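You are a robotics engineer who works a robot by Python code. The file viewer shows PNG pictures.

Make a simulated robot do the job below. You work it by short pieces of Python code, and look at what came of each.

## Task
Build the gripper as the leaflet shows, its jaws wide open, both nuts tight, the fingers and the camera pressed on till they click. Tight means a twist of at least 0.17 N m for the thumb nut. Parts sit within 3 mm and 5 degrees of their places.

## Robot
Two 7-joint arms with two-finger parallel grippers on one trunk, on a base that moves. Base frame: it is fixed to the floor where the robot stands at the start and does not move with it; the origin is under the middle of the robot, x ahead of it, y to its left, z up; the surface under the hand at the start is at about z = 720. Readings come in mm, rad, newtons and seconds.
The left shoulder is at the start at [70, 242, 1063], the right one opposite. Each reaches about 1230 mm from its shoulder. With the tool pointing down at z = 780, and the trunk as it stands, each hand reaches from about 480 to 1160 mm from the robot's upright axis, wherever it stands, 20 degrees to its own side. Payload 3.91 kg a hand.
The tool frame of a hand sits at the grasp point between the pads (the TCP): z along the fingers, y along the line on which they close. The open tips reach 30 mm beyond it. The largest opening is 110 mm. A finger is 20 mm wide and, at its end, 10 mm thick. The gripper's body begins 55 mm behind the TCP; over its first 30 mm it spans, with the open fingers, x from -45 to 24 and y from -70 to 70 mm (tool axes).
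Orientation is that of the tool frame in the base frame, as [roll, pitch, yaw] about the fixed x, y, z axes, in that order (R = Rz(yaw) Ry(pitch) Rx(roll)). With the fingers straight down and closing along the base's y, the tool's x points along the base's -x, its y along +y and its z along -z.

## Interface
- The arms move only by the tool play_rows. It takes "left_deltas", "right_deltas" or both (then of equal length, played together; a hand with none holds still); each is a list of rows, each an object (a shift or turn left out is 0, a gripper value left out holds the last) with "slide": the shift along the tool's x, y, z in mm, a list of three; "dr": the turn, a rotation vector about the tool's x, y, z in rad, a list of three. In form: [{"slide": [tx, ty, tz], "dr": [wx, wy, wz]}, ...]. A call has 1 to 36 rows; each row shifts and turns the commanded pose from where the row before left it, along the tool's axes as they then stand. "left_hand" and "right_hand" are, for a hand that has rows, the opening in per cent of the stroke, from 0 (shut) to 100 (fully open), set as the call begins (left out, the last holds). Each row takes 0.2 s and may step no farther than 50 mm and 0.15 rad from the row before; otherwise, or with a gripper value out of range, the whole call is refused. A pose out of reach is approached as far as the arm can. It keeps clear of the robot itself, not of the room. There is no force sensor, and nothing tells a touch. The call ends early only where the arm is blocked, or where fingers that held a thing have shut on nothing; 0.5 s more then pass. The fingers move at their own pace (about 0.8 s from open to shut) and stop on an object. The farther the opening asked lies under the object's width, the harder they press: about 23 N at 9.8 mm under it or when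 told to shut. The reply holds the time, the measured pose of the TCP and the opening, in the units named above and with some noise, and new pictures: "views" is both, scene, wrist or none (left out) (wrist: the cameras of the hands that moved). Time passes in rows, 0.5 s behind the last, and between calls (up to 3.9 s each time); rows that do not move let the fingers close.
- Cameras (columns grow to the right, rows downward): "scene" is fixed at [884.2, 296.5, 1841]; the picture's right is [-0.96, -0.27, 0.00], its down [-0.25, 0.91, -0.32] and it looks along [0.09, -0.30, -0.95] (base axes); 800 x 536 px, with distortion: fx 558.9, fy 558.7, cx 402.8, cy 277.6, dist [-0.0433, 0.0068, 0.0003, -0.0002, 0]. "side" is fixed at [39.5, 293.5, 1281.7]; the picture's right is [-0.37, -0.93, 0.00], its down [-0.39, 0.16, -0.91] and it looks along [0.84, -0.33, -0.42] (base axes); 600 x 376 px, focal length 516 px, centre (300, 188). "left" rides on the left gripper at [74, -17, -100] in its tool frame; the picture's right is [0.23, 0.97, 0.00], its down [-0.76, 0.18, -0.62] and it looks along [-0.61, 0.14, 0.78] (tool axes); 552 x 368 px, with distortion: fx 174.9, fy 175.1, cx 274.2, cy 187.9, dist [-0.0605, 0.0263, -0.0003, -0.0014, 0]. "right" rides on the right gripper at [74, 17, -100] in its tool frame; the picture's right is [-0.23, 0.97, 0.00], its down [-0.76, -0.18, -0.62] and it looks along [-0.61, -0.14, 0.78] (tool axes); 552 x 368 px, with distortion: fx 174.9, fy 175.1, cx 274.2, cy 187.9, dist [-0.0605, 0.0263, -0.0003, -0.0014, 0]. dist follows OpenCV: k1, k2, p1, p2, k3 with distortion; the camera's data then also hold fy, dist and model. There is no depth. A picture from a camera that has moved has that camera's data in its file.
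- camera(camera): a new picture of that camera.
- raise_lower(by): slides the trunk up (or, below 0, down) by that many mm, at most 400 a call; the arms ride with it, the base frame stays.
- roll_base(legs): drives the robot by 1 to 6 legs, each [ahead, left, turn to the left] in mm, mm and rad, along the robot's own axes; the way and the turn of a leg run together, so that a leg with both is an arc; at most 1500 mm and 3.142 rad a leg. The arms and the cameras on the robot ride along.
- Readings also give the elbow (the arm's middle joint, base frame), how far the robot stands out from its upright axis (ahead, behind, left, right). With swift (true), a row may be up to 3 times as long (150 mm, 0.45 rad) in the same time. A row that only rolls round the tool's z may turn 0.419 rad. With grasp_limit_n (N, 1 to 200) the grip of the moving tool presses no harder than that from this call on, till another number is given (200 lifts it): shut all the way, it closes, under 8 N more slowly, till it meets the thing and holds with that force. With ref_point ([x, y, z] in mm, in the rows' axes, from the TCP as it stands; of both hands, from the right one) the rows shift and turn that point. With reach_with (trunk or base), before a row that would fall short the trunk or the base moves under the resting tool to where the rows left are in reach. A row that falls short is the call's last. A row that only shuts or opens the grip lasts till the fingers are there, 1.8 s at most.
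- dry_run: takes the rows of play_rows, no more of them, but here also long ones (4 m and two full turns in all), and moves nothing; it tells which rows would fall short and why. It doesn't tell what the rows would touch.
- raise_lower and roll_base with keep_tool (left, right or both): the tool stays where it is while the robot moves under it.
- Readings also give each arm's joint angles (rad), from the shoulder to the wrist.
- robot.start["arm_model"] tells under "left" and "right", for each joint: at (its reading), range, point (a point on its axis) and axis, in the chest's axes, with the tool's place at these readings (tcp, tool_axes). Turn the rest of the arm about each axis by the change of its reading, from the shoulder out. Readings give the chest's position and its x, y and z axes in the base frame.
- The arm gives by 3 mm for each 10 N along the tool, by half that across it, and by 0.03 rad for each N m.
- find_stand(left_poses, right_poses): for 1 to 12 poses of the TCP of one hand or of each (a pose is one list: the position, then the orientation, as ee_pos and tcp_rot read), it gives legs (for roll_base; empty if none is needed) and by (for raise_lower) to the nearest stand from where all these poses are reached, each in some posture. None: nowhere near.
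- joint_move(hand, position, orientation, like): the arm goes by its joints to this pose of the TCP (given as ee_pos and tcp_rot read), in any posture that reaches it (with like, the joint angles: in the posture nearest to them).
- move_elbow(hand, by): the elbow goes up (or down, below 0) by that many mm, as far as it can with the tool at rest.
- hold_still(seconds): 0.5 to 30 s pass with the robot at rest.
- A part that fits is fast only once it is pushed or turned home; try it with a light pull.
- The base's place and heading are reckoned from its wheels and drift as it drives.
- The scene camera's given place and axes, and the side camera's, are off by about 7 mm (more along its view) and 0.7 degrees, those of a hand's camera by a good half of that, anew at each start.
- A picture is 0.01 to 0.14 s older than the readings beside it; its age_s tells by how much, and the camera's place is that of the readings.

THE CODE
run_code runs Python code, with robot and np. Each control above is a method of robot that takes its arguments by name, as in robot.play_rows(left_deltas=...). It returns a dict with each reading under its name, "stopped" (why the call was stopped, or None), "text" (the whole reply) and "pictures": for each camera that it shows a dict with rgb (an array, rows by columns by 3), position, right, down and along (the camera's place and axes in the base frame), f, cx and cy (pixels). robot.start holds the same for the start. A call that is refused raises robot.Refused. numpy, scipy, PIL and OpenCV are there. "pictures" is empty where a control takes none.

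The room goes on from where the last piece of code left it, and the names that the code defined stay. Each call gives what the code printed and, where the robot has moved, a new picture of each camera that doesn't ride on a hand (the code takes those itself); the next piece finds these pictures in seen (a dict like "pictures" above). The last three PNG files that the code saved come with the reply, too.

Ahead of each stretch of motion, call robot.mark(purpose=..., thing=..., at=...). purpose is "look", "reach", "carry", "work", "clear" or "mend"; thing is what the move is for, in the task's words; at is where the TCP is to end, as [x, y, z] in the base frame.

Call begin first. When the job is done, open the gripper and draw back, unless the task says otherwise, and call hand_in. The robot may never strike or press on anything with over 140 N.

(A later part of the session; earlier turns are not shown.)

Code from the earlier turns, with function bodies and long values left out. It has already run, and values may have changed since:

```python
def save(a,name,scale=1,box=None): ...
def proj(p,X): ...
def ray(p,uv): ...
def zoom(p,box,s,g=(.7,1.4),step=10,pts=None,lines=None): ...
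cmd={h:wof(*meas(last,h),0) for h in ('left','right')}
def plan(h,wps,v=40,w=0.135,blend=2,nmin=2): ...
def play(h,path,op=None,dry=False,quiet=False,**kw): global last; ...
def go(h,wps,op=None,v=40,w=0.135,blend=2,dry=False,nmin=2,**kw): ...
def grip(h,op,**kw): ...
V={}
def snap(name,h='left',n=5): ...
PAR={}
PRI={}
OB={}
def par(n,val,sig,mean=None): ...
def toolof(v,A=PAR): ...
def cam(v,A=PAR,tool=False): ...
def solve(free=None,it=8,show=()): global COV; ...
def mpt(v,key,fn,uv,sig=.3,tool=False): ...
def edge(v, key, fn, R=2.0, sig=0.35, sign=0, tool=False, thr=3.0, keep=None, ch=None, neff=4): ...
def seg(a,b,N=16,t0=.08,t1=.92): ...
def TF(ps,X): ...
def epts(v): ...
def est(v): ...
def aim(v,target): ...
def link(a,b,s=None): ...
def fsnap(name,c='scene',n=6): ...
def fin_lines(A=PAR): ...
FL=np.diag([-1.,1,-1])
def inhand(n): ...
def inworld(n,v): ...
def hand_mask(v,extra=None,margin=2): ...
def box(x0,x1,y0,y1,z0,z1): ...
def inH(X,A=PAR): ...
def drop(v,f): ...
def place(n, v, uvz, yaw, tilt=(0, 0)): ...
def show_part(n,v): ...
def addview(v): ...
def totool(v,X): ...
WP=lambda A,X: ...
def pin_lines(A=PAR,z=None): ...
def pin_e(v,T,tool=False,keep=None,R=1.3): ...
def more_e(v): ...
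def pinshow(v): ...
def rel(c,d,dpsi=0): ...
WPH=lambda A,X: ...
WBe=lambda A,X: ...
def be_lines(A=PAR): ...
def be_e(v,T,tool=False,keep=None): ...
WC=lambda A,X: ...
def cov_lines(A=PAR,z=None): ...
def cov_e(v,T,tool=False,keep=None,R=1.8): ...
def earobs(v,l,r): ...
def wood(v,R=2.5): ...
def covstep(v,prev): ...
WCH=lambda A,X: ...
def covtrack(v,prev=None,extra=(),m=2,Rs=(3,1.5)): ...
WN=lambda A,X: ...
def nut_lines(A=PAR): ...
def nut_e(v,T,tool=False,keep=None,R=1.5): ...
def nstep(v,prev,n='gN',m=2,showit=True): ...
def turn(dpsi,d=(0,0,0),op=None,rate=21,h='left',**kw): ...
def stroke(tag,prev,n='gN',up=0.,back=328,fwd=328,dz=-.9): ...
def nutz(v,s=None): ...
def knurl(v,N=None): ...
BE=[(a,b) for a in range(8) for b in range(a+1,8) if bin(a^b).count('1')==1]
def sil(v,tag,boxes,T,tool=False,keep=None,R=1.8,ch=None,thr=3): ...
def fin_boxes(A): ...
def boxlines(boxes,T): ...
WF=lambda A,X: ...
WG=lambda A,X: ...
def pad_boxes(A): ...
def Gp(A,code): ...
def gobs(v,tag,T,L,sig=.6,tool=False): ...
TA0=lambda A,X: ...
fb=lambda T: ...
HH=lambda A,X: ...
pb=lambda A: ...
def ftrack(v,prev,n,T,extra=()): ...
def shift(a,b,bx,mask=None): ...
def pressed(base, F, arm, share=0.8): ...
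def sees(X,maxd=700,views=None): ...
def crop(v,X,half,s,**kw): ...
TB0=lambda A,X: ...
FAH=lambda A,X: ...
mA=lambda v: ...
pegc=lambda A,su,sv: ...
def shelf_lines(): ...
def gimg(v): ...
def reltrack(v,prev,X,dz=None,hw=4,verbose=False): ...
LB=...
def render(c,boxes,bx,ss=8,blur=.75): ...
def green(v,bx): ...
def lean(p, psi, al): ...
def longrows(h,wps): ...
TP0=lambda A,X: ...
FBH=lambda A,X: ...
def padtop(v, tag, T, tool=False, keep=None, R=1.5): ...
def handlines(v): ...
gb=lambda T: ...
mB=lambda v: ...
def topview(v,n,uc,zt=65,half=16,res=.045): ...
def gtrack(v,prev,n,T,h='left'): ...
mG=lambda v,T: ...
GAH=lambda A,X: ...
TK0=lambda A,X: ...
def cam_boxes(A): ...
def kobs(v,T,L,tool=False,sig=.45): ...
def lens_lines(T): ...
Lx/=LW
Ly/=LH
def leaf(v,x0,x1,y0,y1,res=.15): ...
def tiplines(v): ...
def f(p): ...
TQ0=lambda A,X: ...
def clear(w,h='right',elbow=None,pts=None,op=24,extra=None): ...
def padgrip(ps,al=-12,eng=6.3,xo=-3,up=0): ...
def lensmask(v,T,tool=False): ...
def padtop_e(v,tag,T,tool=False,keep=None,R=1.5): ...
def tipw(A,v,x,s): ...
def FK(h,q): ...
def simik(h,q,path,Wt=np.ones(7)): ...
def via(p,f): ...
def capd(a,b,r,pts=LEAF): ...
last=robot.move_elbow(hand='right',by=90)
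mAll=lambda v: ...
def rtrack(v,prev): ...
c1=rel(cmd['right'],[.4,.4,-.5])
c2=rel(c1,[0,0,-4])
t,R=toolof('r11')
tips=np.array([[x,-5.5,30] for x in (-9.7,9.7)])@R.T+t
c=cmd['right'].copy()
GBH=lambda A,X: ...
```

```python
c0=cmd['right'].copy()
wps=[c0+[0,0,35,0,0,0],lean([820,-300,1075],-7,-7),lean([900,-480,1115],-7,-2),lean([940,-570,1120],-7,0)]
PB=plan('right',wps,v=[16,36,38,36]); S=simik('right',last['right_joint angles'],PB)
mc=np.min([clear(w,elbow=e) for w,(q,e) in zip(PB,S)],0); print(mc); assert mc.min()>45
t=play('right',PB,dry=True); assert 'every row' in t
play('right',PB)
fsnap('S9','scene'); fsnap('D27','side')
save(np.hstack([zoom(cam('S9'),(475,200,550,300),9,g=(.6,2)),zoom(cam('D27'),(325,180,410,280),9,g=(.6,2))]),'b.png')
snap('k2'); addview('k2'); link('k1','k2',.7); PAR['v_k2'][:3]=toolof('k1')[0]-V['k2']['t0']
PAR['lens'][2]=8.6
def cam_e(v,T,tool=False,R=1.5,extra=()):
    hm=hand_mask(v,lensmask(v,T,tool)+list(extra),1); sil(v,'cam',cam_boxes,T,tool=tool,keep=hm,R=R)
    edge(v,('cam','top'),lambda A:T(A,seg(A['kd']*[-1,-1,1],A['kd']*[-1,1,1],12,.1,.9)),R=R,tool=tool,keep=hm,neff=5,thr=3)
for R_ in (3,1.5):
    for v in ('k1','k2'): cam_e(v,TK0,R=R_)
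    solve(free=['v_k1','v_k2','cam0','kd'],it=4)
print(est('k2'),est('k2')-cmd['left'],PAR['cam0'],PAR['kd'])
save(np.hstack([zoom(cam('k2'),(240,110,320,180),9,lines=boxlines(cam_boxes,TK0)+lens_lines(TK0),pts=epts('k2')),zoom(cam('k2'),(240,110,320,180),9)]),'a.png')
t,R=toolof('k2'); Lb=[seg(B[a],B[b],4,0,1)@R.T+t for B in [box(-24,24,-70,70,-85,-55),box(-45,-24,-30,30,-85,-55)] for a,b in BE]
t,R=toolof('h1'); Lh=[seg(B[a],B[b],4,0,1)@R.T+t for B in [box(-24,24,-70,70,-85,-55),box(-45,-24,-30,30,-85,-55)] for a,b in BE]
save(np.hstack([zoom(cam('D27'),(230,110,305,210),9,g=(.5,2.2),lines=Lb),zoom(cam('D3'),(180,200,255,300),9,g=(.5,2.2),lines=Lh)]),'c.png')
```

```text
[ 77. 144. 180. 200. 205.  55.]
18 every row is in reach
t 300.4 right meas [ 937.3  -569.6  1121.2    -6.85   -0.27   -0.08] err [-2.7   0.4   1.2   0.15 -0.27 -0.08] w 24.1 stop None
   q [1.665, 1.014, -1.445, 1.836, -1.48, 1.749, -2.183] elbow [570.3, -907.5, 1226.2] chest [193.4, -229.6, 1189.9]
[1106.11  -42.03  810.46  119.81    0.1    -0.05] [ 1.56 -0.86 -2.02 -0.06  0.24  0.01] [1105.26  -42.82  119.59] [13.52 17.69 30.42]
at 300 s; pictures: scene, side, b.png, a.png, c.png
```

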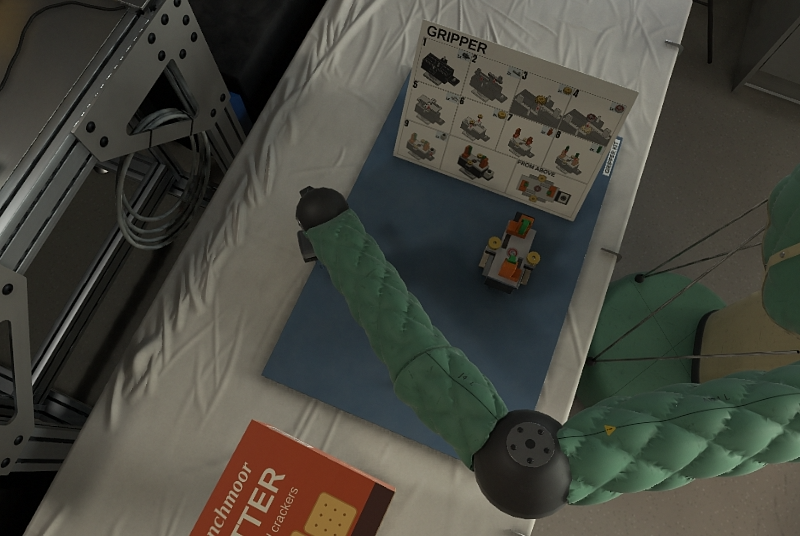

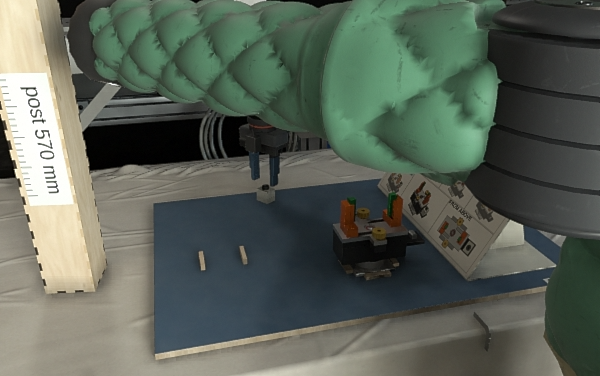

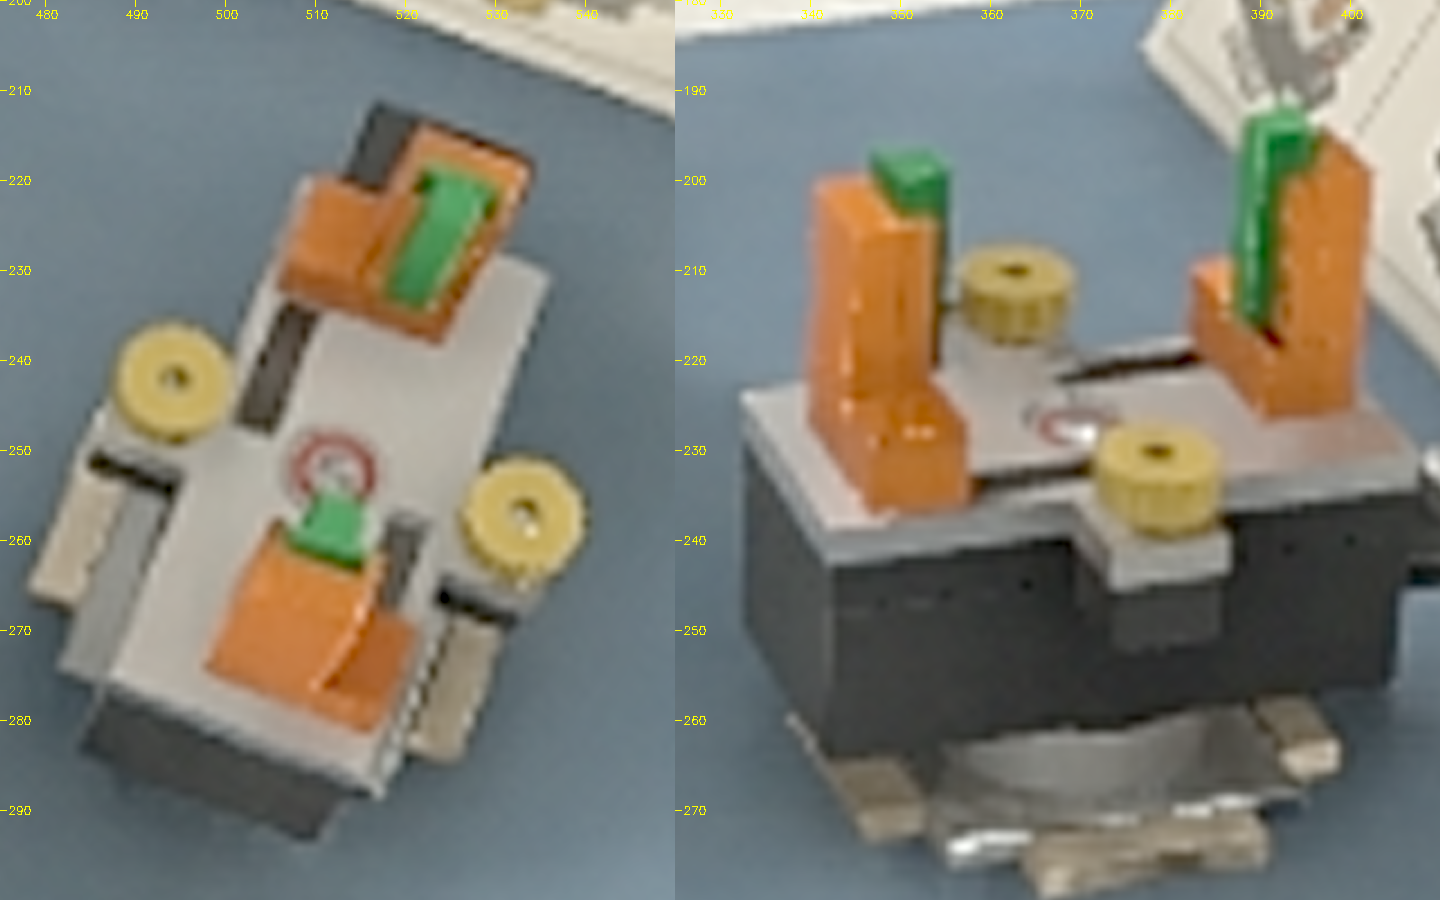

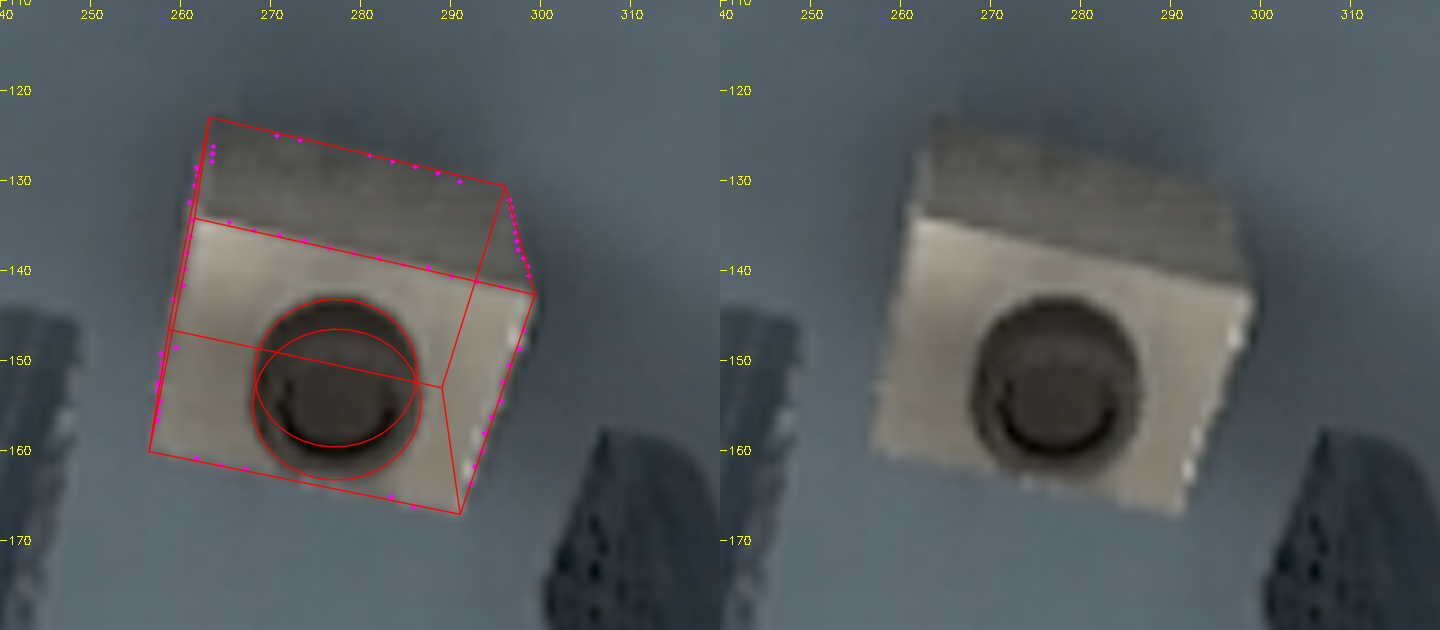

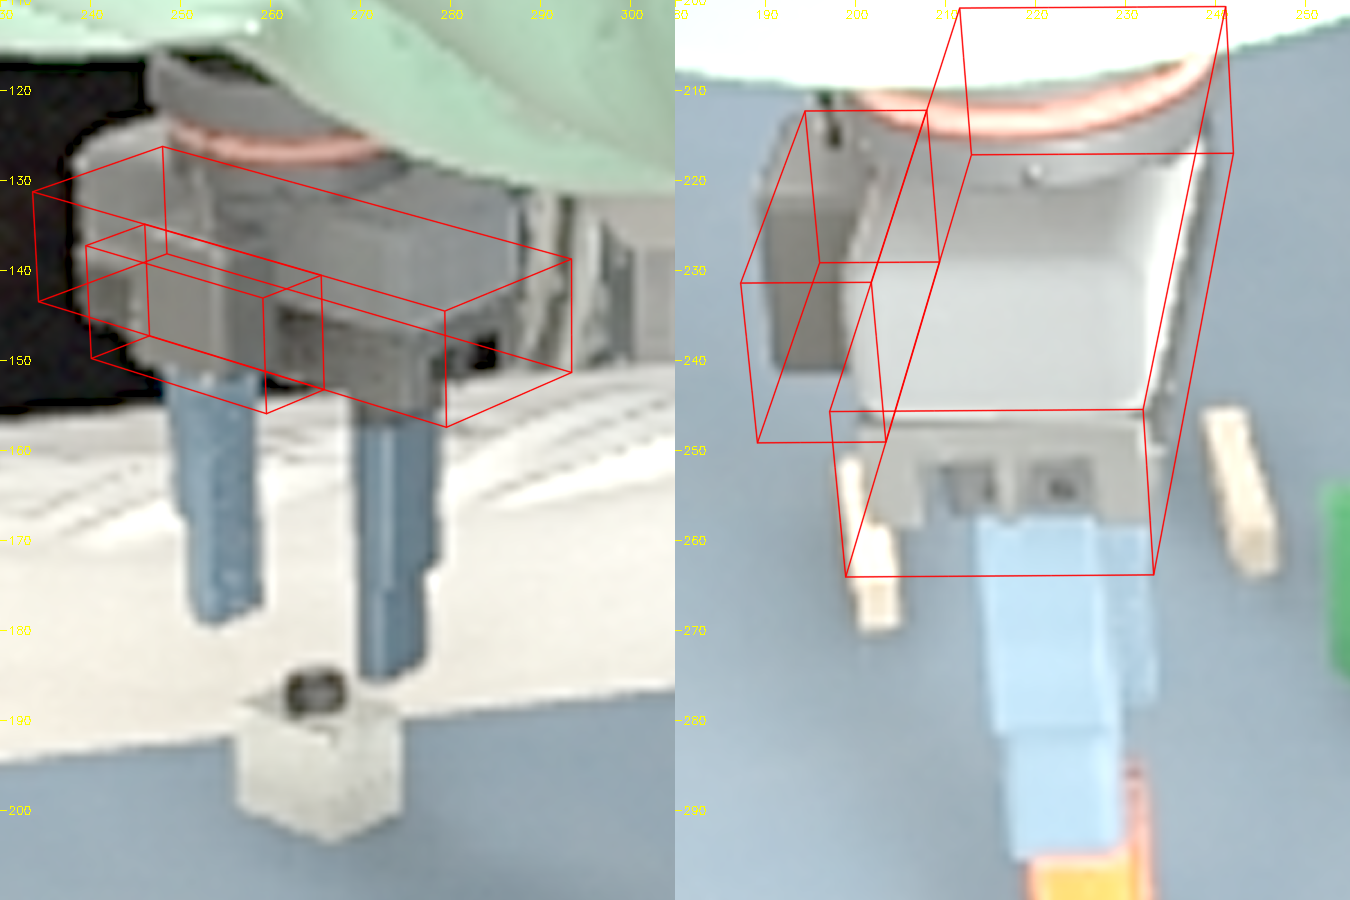

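```python
k0=PAR['cam0']; p=TK0(PAR,np.array([-1.5,0,PAR['kd'][2]-11+30])); tgt=np.r_[p,k0[2],0,0]; c=aim('k2',tgt); c[4:6]=(c[4:6]+cmd['left'][4:6])/2
robot.mark(purpose='reach',thing='camera',at=[float(x) for x in p])
go('left',[c],op=44,v=11)
snap('k3'); addview('k3'); link('k2','k3',.5); PAR['v_k3'][:3]=toolof('k2')[0]+V['k3']['cmd'][:3]-V['k2']['cmd'][:3]-V['k3']['t0']
for R_ in (3,1.5): cam_e('k3',TK0,R=R_); solve(free=['v_k1','v_k2','v_k3','cam0','kd'],it=4)
e=est('k3')-tgt; print(e,PAR['cam0'],PAR['kd']); assert np.abs(e[:3]).max()<1.8
grip('left',0)
snap('k4'); addview('k4'); link('k3','k4',.15); PAR['v_k4'][:3]=toolof('k3')[0]-V['k4']['t0']
t,R=toolof('k4'); pp=FL@R.T@(TK0(PAR,np.zeros(3))-t); print(pp)
par('gK',[pp[0],0,pp[2],0,0,0],[1,.3,1,.5,.4,.4]); TK=inhand('gK')
OB[('c','matK')]={'raw':lambda A:(inworld('gK','k4')(A,np.array([[13,17,0],[-13,17,0],[0,-17,0.]]))[:,2]-A['zmat'][0])/.1}
for R_ in (2,1.5): cam_e('k4',TK,True,R_); solve(free=['v_k4','gK'],it=4,show=['gK'])
save(np.hstack([zoom(cam('k3'),(235,120,315,200),9,lines=boxlines(cam_boxes,TK0)+lens_lines(TK0),pts=epts('k3')),zoom(cam('k4',tool=True),(235,120,315,200),9,lines=boxlines(cam_boxes,TK)+lens_lines(TK),pts=epts('k4'))]),'a.png')
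```

```text
t 301.7 left meas [1106.6   -43.3   779.5   119.27   -0.3     0.07] err [ 2.17 -0.03 -3.18 -0.39 -0.11  0.1 ] w 44.1 stop None
   q [1.541, 0.515, -1.948, 1.297, -1.487, 1.176, -0.293] elbow [734.9, 256.9, 1164.2] chest [193.5, -229.6, 1189.9]
[ 0.08  0.97  0.44 -0.36 -0.29  0.06] [1105.27  -42.81  119.58] [13.5  17.72 30.35]
t 302.8 left meas [1106.7   -43.6   779.4   119.21   -0.14    0.02] err [ 2.27 -0.33 -3.28 -0.45  0.05  0.06] w 34.4 stop None
   q [1.543, 0.513, -1.95, 1.297, -1.491, 1.176, -0.291] elbow [735.8, 254.2, 1166.6] chest [193.5, -229.7, 1189.9]
[  0.78   0.47 -49.86]
gK [  1.15  -0.1  -49.84   0.11  -0.04  -0.11] +- [0.15 0.15 0.15 0.39 0.19 0.21]
gK [  1.12  -0.1  -49.84   0.04  -0.03  -0.09] +- [0.15 0.15 0.15 0.39 0.19 0.21]
at 303 s; pictures: scene, side, a.png
```

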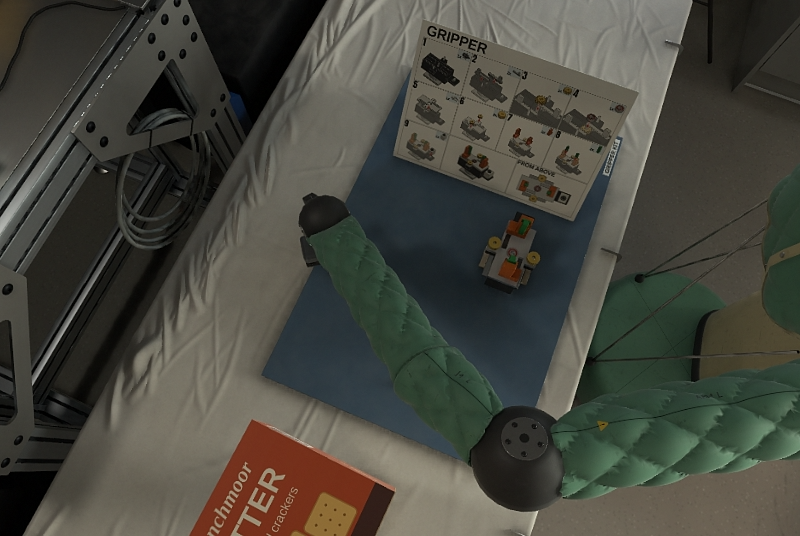

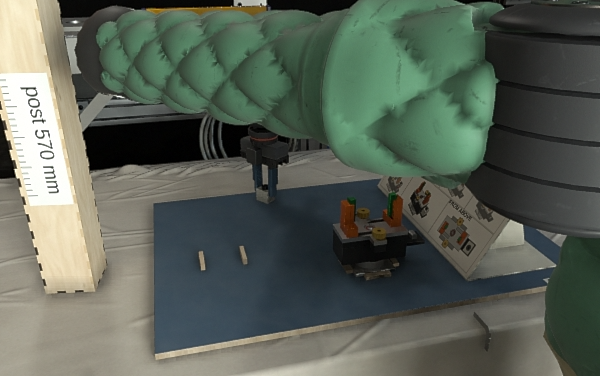

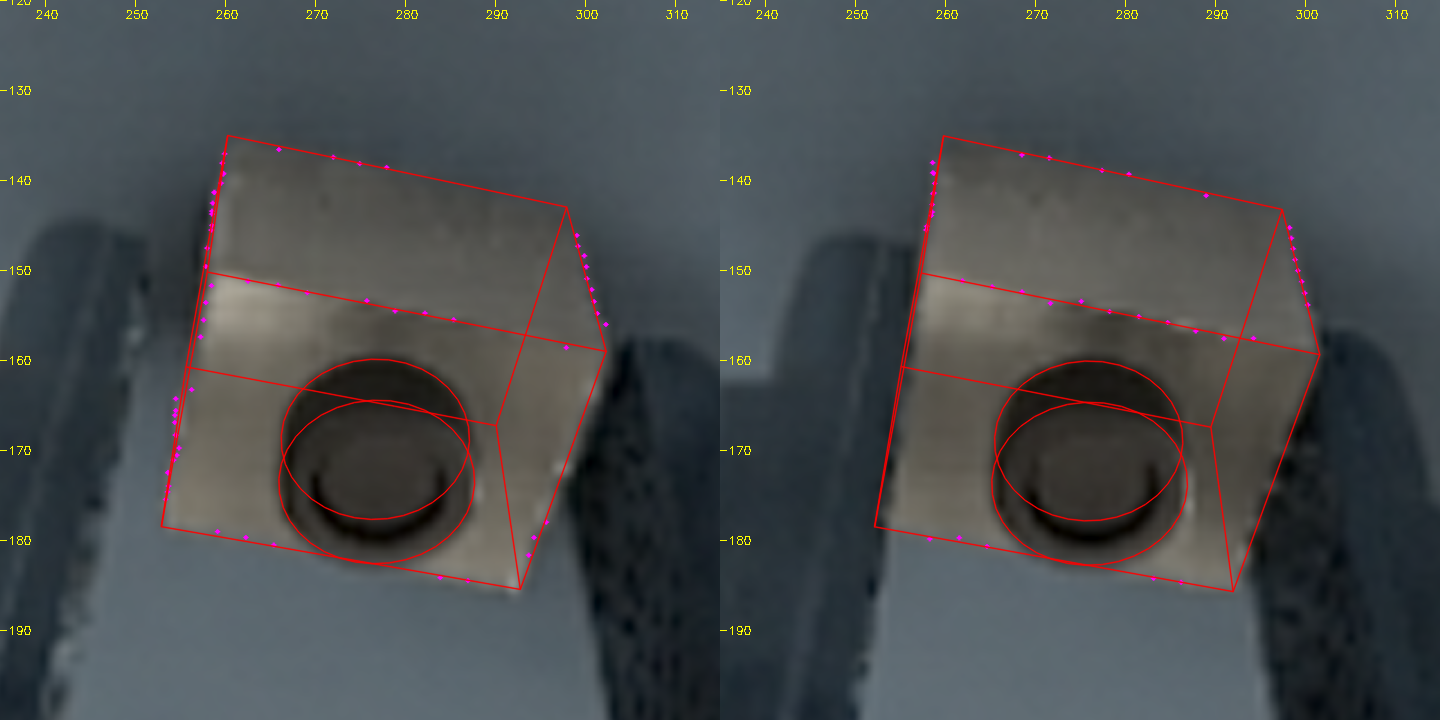

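```python
c=place('gK','k4',[88.15,0,-8],180); c+= (est('k4')-V['k4']['cmd'])-(est('i8')-V['i8']['cmd']); print(c)
c0=cmd['left'].copy(); w1=c0+[0,0,25,0,0,0]; w2=rel(c,[2,110,22],6); w3=rel(c,[2,6,16])
P=plan('left',[w1,w2,w3,c],v=[18,36,30,10]); print(np.min([clear(w,'left',op=35) for w in np.vstack([P,c-[0,0,18,0,0,0]])],0))
OBS=np.vstack([T(PAR,seg(B[a],B[b],12,0,1)) for T,bf in ((FBH,fin_boxes),(GBH,pad_boxes)) for B in bf(PAR) for a,b in BE]+[WCH(PAR,l) for l in cov_lines()])
mc=np.min([clear(w,'left',pts=OBS,op=35,extra=([-15,-18,15],[13,18,50])) for w in P],0); print(mc); assert mc.min()>8
t=play('left',P,dry=True); assert 'every row' in t
robot.mark(purpose='carry',thing='camera',at=[float(c[0]),float(c[1]),float(c[2]-18)])
play('left',P)
snap('k5'); addview('k5'); PAR['v_k5'][:3]=toolof('i8')[0]+V['k5']['cmd'][:3]-V['i8']['cmd'][:3]-V['k5']['t0']; link('i8','k5',.7)
kb=lambda:[TK(PAR,b) for b in cam_boxes(PAR)]
def shelf_e(v,R=1.5,extra=None):
    hm=hand_mask(v,extra,2)
    edge(v,('sh',0),lambda A:HH(A,seg(A['shelf']*[1,-1,1],A['shelf'],14,.08,.92)),R=R,keep=hm,neff=5,thr=2,ch=[-.5,.3,1])
    for s in (1,-1): edge(v,('sh',s),lambda A,s=s:HH(A,seg(A['shelf']*[1,s,1],A['shelf']*[.62,s,1],20,.06,.9)),R=R,keep=hm,neff=4,thr=2,ch=[-.5,.3,1])
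for R_ in (2.5,1.5): shelf_e('k5',R_,kb()); solve(free=['v_k5'],it=4)
print(est('k5'),est('k5')-cmd['left'],COV); show_part('gK','k5'); print('in hand',shift('k4','k5',(262,156,292,184)))
save(zoom(cam('k5'),(200,60,440,220),6,g=(.6,1.8),lines=shelf_lines()+[WCH(PAR,l) for l in cov_lines()][:1],pts=np.vstack([epts('k5'),proj(cam('k5'),LB[-1:])])),'a.png')
save(np.hstack([zoom(cam('k5'),(245,105,315,165),10,g=(.6,2)),zoom(cam('k5'),(245,105,315,165),10,g=(.6,2),lines=shelf_lines()+[(l,(0,255,255)) for l in boxlines(cam_boxes,inworld('gK','k5'))],pts=epts('k5'))]),'b.png')
fsnap('D28','side'); save(np.hstack([zoom(cam('D28'),(390,200,440,255),14,g=(.6,2)),zoom(cam('D28'),(390,200,440,255),14,g=(.6,2),lines=shelf_lines()+[(l,(0,255,255)) for l in boxlines(cam_boxes,inworld('gK','k5'))])]),'c.png')
```

```text
[ 761.41 -230.53  846.38   83.31   -0.21    0.04]
[ 81. 107. 111.  55. 126.]
[17. 25. 55. 97. 76. 11.]
18 every row is in reach
t 306.8 left meas [ 761.4  -229.5   842.6    83.      0.05   -0.04] err [-0.01  1.03 -3.78 -0.32  0.26 -0.08] w 34.4 stop None
   q [1.66, 0.482, -1.99, 2.112, -1.714, 1.206, -0.056] elbow [742.5, 238.4, 1221.7] chest [192.6, -229.6, 1190.9]
[ 760.28 -228.86  845.52   83.05    0.01   -0.04] [-1.13  1.67 -0.86 -0.26  0.22 -0.07] {'v_k5': array([0.16, 0.23, 0.48, 0.08, 0.08, 0.08])}
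gK k5 uvz [86.42 -0.92 -7.08] yaw -179.99 z axis (deg) [ 0.11 -0.07]
in hand (array([ 0.12, -0.05,  0.82,  9.87]), np.float64(7.51))
at 307 s; pictures: scene, side, a.png, b.png, c.png
```

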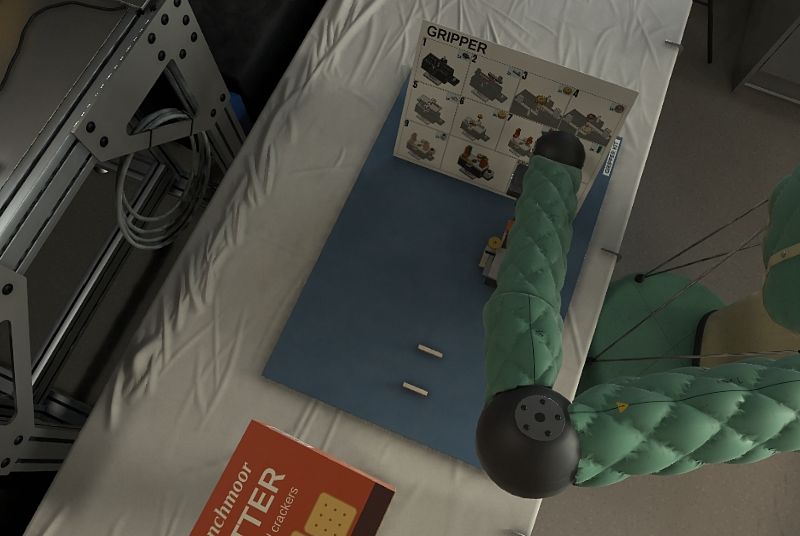

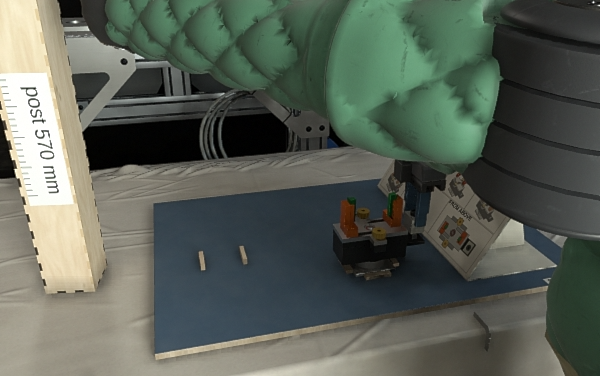

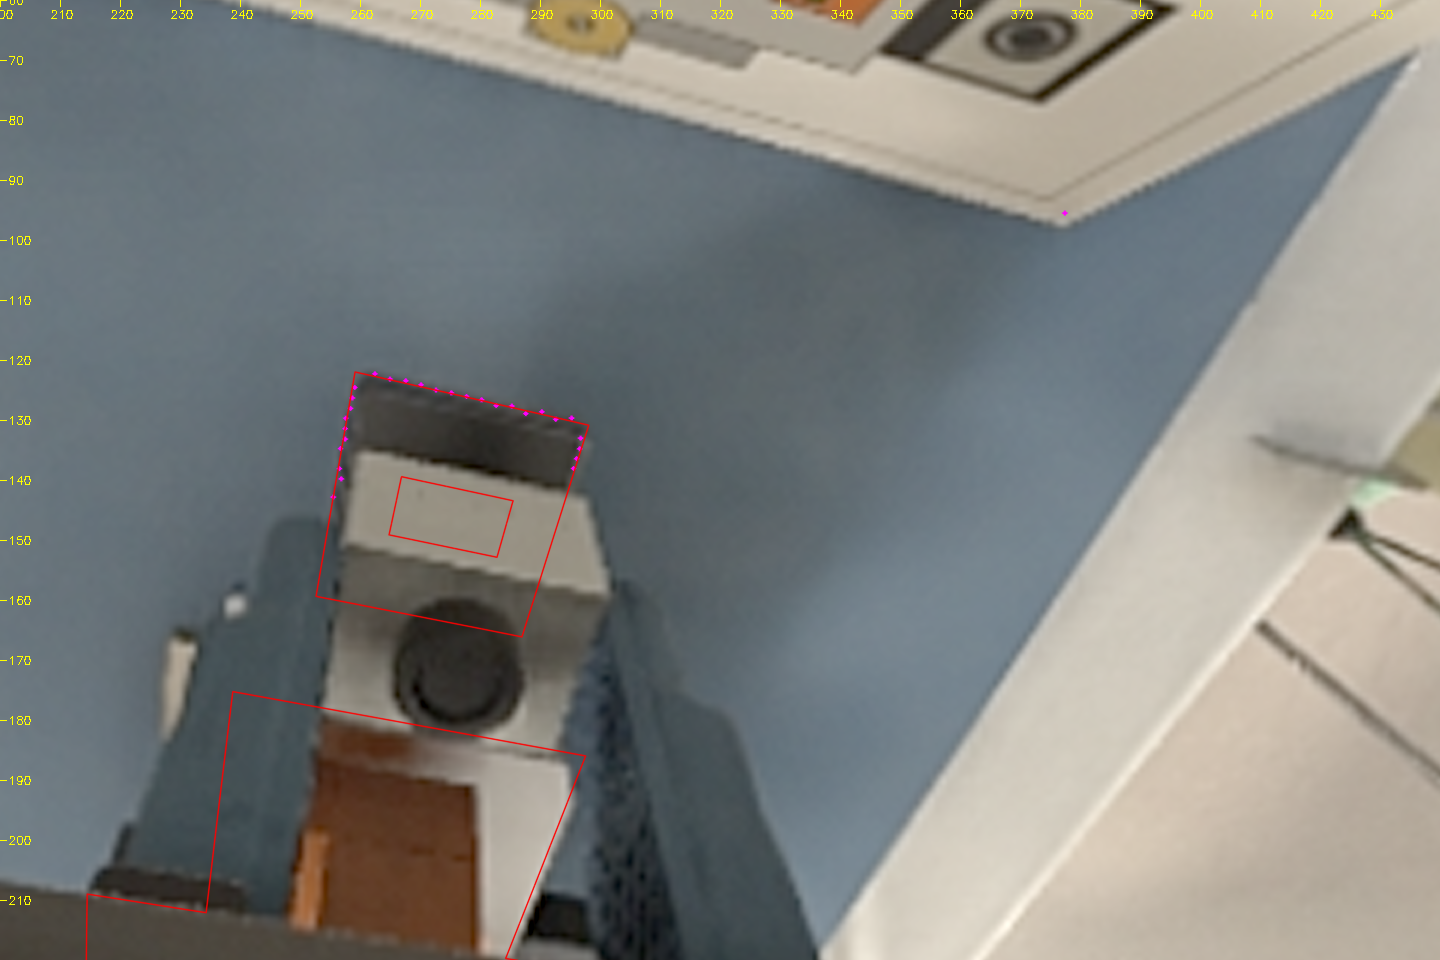

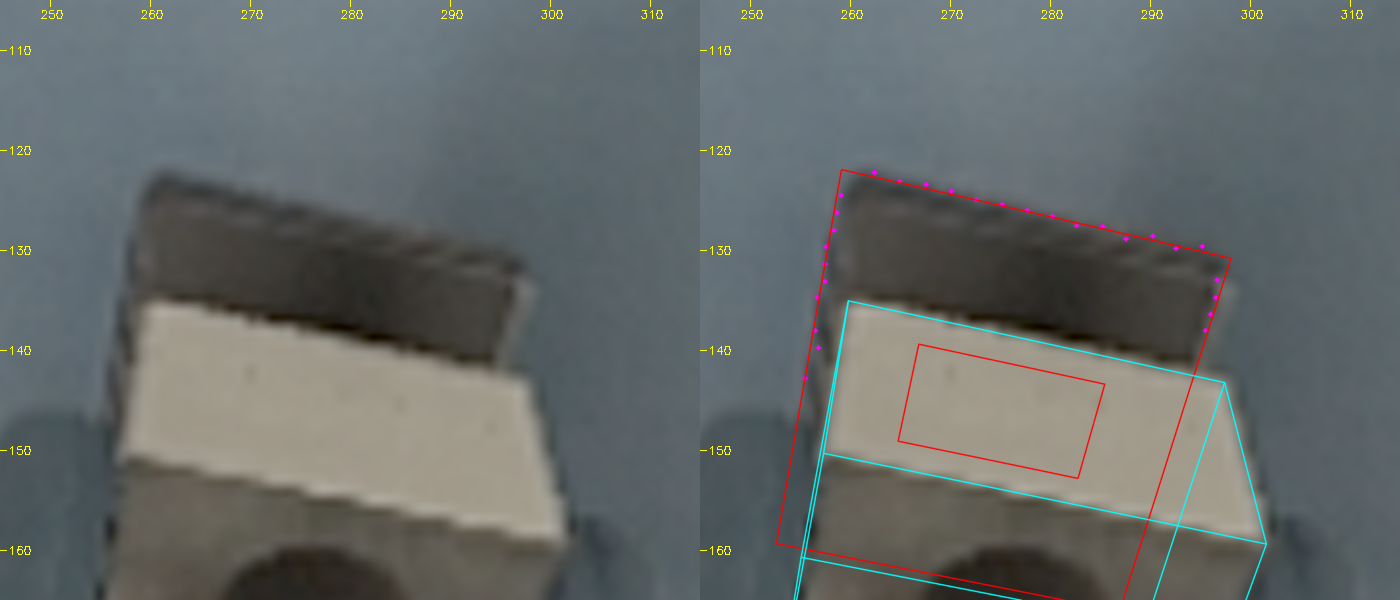

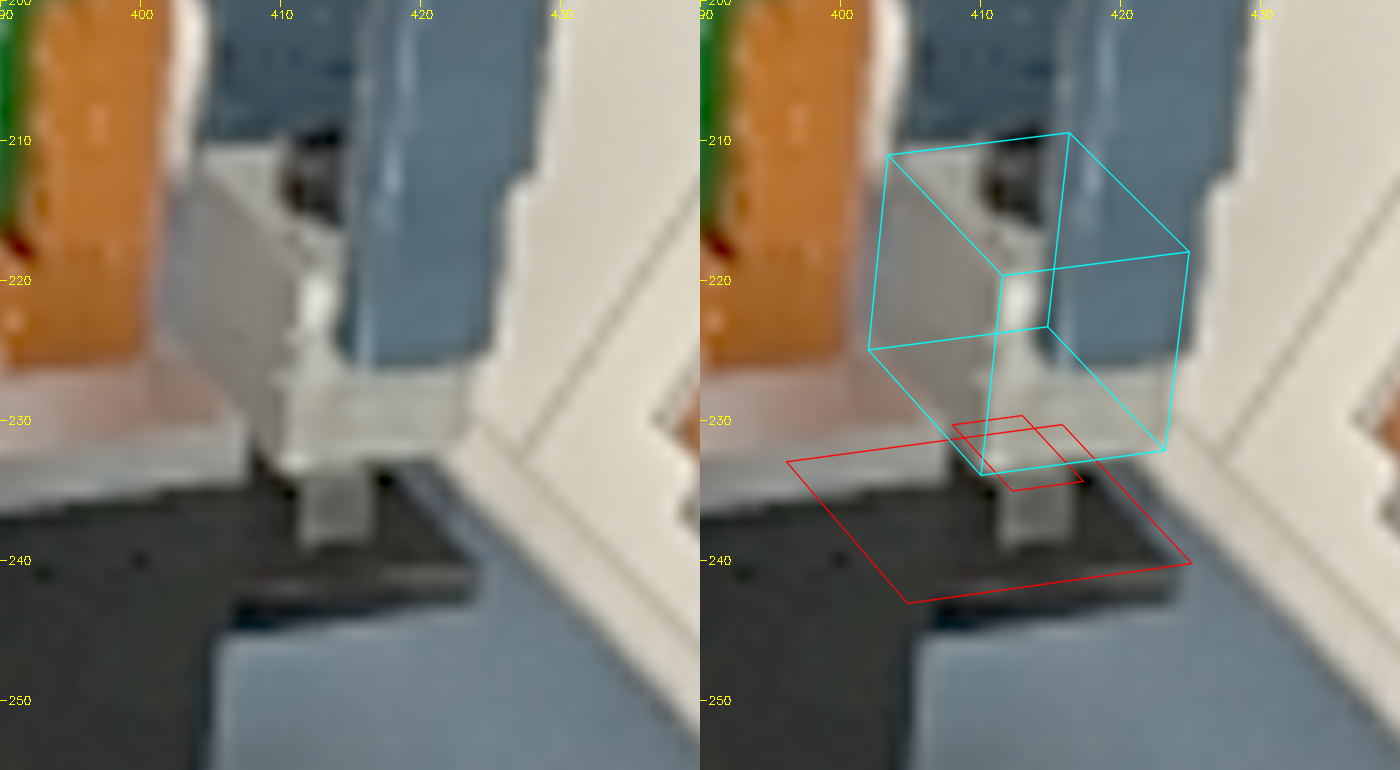

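```python
drop('k5',lambda k:k[0]=='sh'); solve(free=['v_k5']); show_part('gK','k5')
par('sht',[5.5],2)
def shelf_boxes(A): us,ws,zs=A['shelf']; return [box(63.5,us,-ws,ws,zs-A['sht'][0],zs)]
covbox=lambda v:[totool(v,HH(PAR,box(-63.5,64,-29.5,29.5,-50,9)))]
for R_ in (2,1.5):
    for v in ['f6','f11b','g10b','i4']: sil(v,'shelf2',shelf_boxes,HH,keep=hand_mask(v,covbox(v),2),R=R_,thr=2)
    solve(free=['sht'],it=4,show=['sht'])
mpt('k5',('shelf',1),lambda A:HH(A,A['shelf']),(258.6,123.9),.5); mpt('k5',('shelf',-1),lambda A:HH(A,A['shelf']*[1,-1,1]),(298.6,132.6),.5)
mpt('k5',('leaf',0),lambda A:LB[-1],(377.3,97.8),.6)
for R_ in (2,1.5):
    hm=hand_mask('k5',kb(),2); sil('k5','shelf2',shelf_boxes,HH,keep=hm,R=R_,thr=2)
    edge('k5',('cov','side'),lambda A:WCH(A,seg([63,-29.06,8.6],[14,-29.06,8.6],12)),R=R_,keep=hm)
    solve(free=['v_k5'],it=4)
print(est('k5'),est('k5')-cmd['left'],COV); show_part('gK','k5')
par('gK5',PAR['gK'],[1,.3,.15,.5,.3,.4]); TK5=inhand('gK5')
for R_ in (1.5,1.2): cam_e('k5',TK5,True,R_); solve(free=['gK5'],it=4)
print(PAR['gK5']); show_part('gK5','k5')
save(zoom(cam('k5'),(235,85,395,215),9,g=(.6,2),lines=boxlines(shelf_boxes,HH)+[WCH(PAR,l) for l in cov_lines()][:1]+[FBH(PAR,fin_lines()[0])],pts=np.vstack([epts('k5'),proj(cam('k5'),LB[-1:])])),'a.png')
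save(np.hstack([crop(v,LB[-1],12,20,pts=proj(cam(v),LB[-1:])) for v in ('i4','i8','k5')]),'b.png')
```

```text
gK k5 uvz [87.79  0.33 -8.08] yaw -179.99 z axis (deg) [ 0.08 -0.1 ]
sht [6.07] +- [0.42]
sht [6.08] +- [0.42]
[ 760.59 -230.44  844.35   83.06   -0.03   -0.04] [-0.81  0.09 -2.03 -0.25  0.17 -0.08] {'v_k5': array([0.2 , 0.23, 0.45, 0.08, 0.08, 0.08])}
gK k5 uvz [87.99 -0.41 -8.25] yaw -179.99 z axis (deg) [ 0.06 -0.08]
[  0.97  -0.11 -49.81   0.22  -0.06   0.11]
gK5 k5 uvz [88.14 -0.41 -8.21] yaw -179.81 z axis (deg) [-0.14 -0.11]
at 307 s; pictures: a.png, b.png
```

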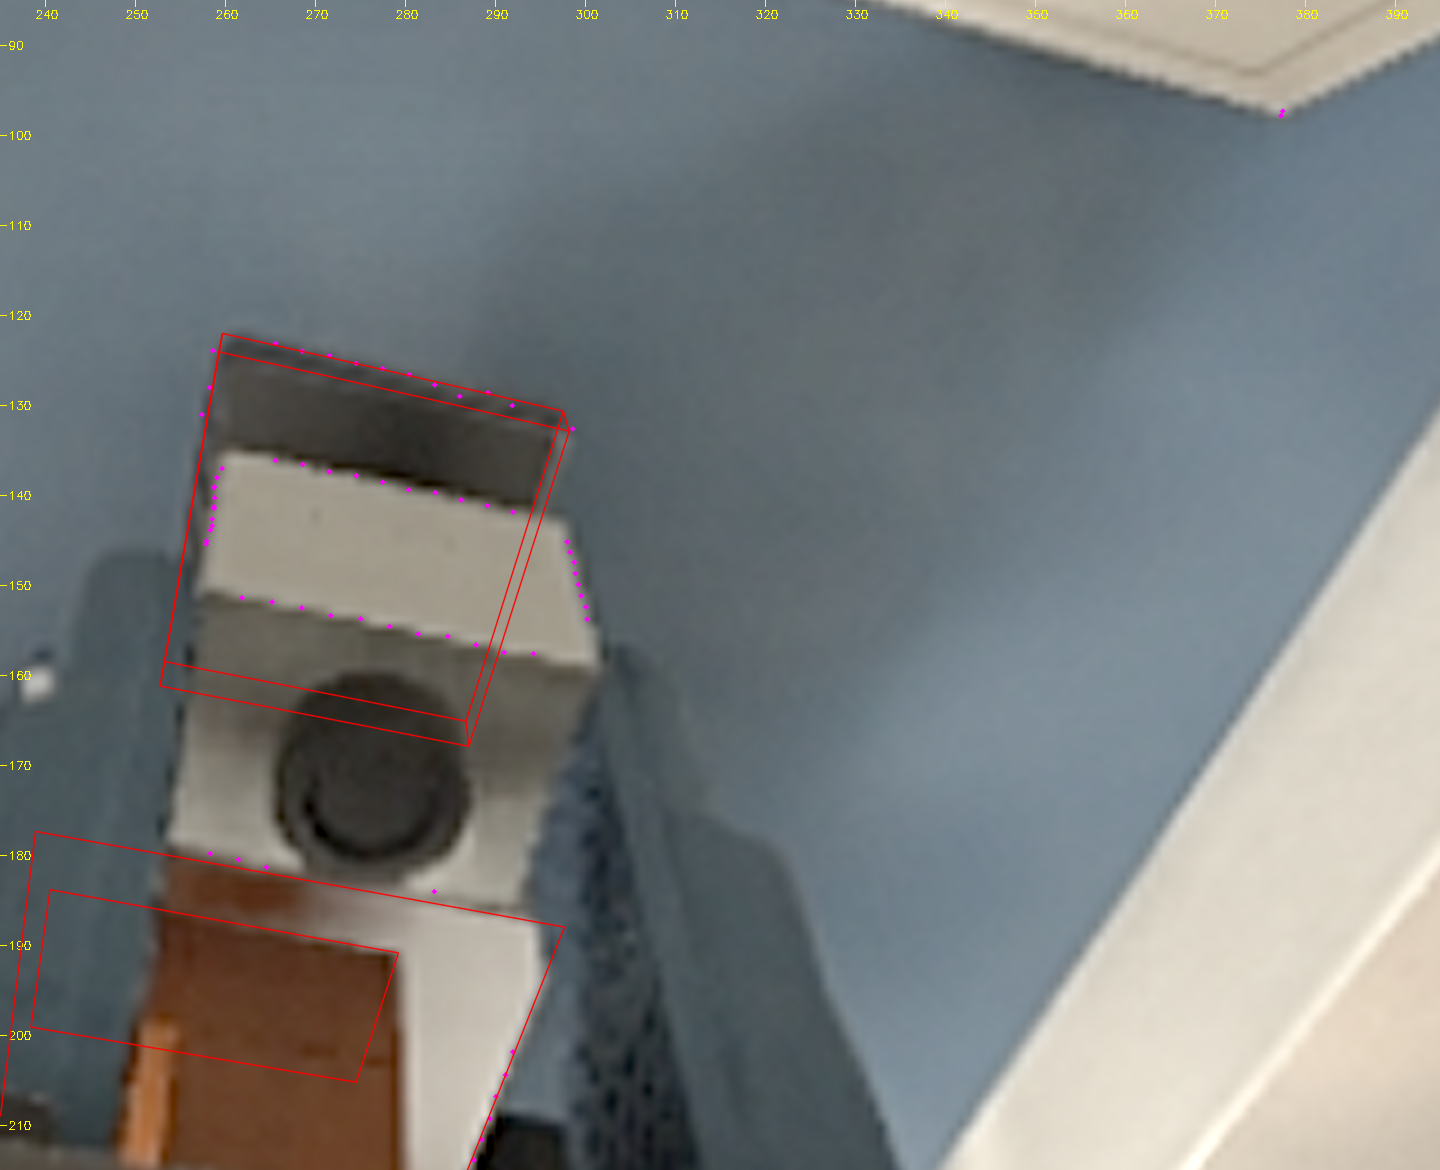

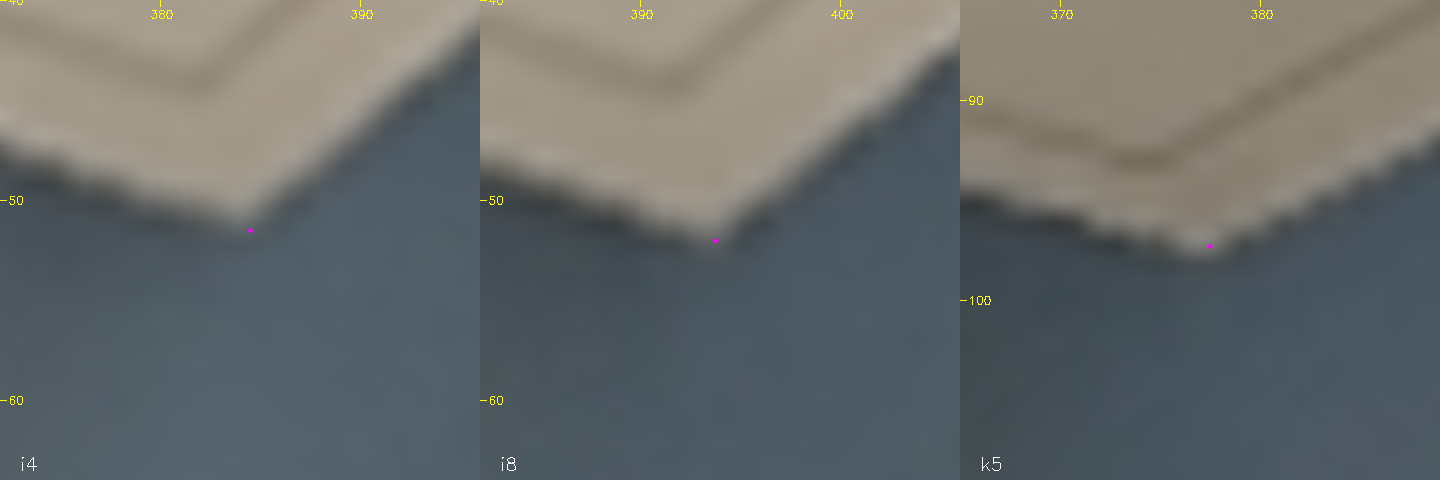

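```python
def onleaf(v,uv):
    c=cam(v); d=ray(c,uv)[0]; n=np.cross(Lx,Ly); return c['position']+d*((LB[-1]-c['position'])@n)/(d@n)
LK=np.vstack([HH(PAR,np.array([PAR['shelf']-[0,0,4],PAR['shelf']*[1,-1,1]-[0,0,3]])),LB[-1],onleaf('k5',(373.5,76.5)),onleaf('k5',(347,68)),onleaf('k5',(297,63.5)),onleaf('k5',(396,61)),FBH(PAR,np.array([10.3,-11.7,0]))])
c1=place('gK','k5',[88.1,-.05,-12.5],180); c2=place('gK','k5',[88.1,-.05,-19.5],180); print(cmd['left'],c1)
go('left',[c1,c2],v=[3,2.5])
def ktrack(v,prev,dz=None):
    snap(v); addview(v); reltrack(v,prev,LK,dz=dz); show_part('gK',v); print('in hand',shift(prev,v,(262,156,292,184)))
    save(zoom(cam(v),(225,50,425,215),7,g=(.6,2),lines=boxlines(shelf_boxes,HH)+[(l,(0,255,255)) for l in boxlines(cam_boxes,inworld('gK',v))],pts=epts(v)),'a.png')
    fsnap('D'+v,'side'); save(np.hstack([zoom(cam('D'+v),(380,175,440,255),12,g=(.6,2)),zoom(cam('D'+v),(380,175,440,255),12,g=(.6,2),lines=shelf_lines()[1:]+[(l,(0,255,255)) for l in boxlines(cam_boxes,inworld('gK',v))])]),'c.png')
    print('housing',shift('D28','D'+v,(328,218,345,245)))
ktrack('k6','k5')
```

```text
[ 761.41 -230.53  846.38   83.31   -0.21    0.04] [ 761.83 -230.63  842.13   83.3    -0.26    0.12]
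t 308.3 left meas [ 761.8  -230.9   833.8    83.      0.17   -0.05] err [-0.03 -0.27 -1.33 -0.3   0.43 -0.18] w 34.4 stop None
   q [1.651, 0.473, -2.004, 2.1, -1.728, 1.196, -0.054] elbow [744.5, 234.7, 1219.2] chest [190.2, -229.6, 1195.0]
k6 n 8 rms px 0.09 moved [ 0.7  -0.63 -9.12] asked [  0.42  -0.1  -11.25] +- [0.1  0.11 0.16]
  est [ 761.3  -231.07  835.23   83.08    0.14   -0.17] est-cmd [-0.54 -0.44  0.1  -0.23  0.4  -0.3 ]
gK k6 uvz [ 88.36   0.45 -17.37] yaw -179.97 z axis (deg) [ 0.25 -0.19]
in hand (array([-0.04, -0.02,  0.96, -1.07]), np.float64(2.41))
housing (array([ 0.01,  0.01,  1.  , -0.12]), np.float64(0.65))
at 308 s; pictures: scene, side, a.png, c.png
```

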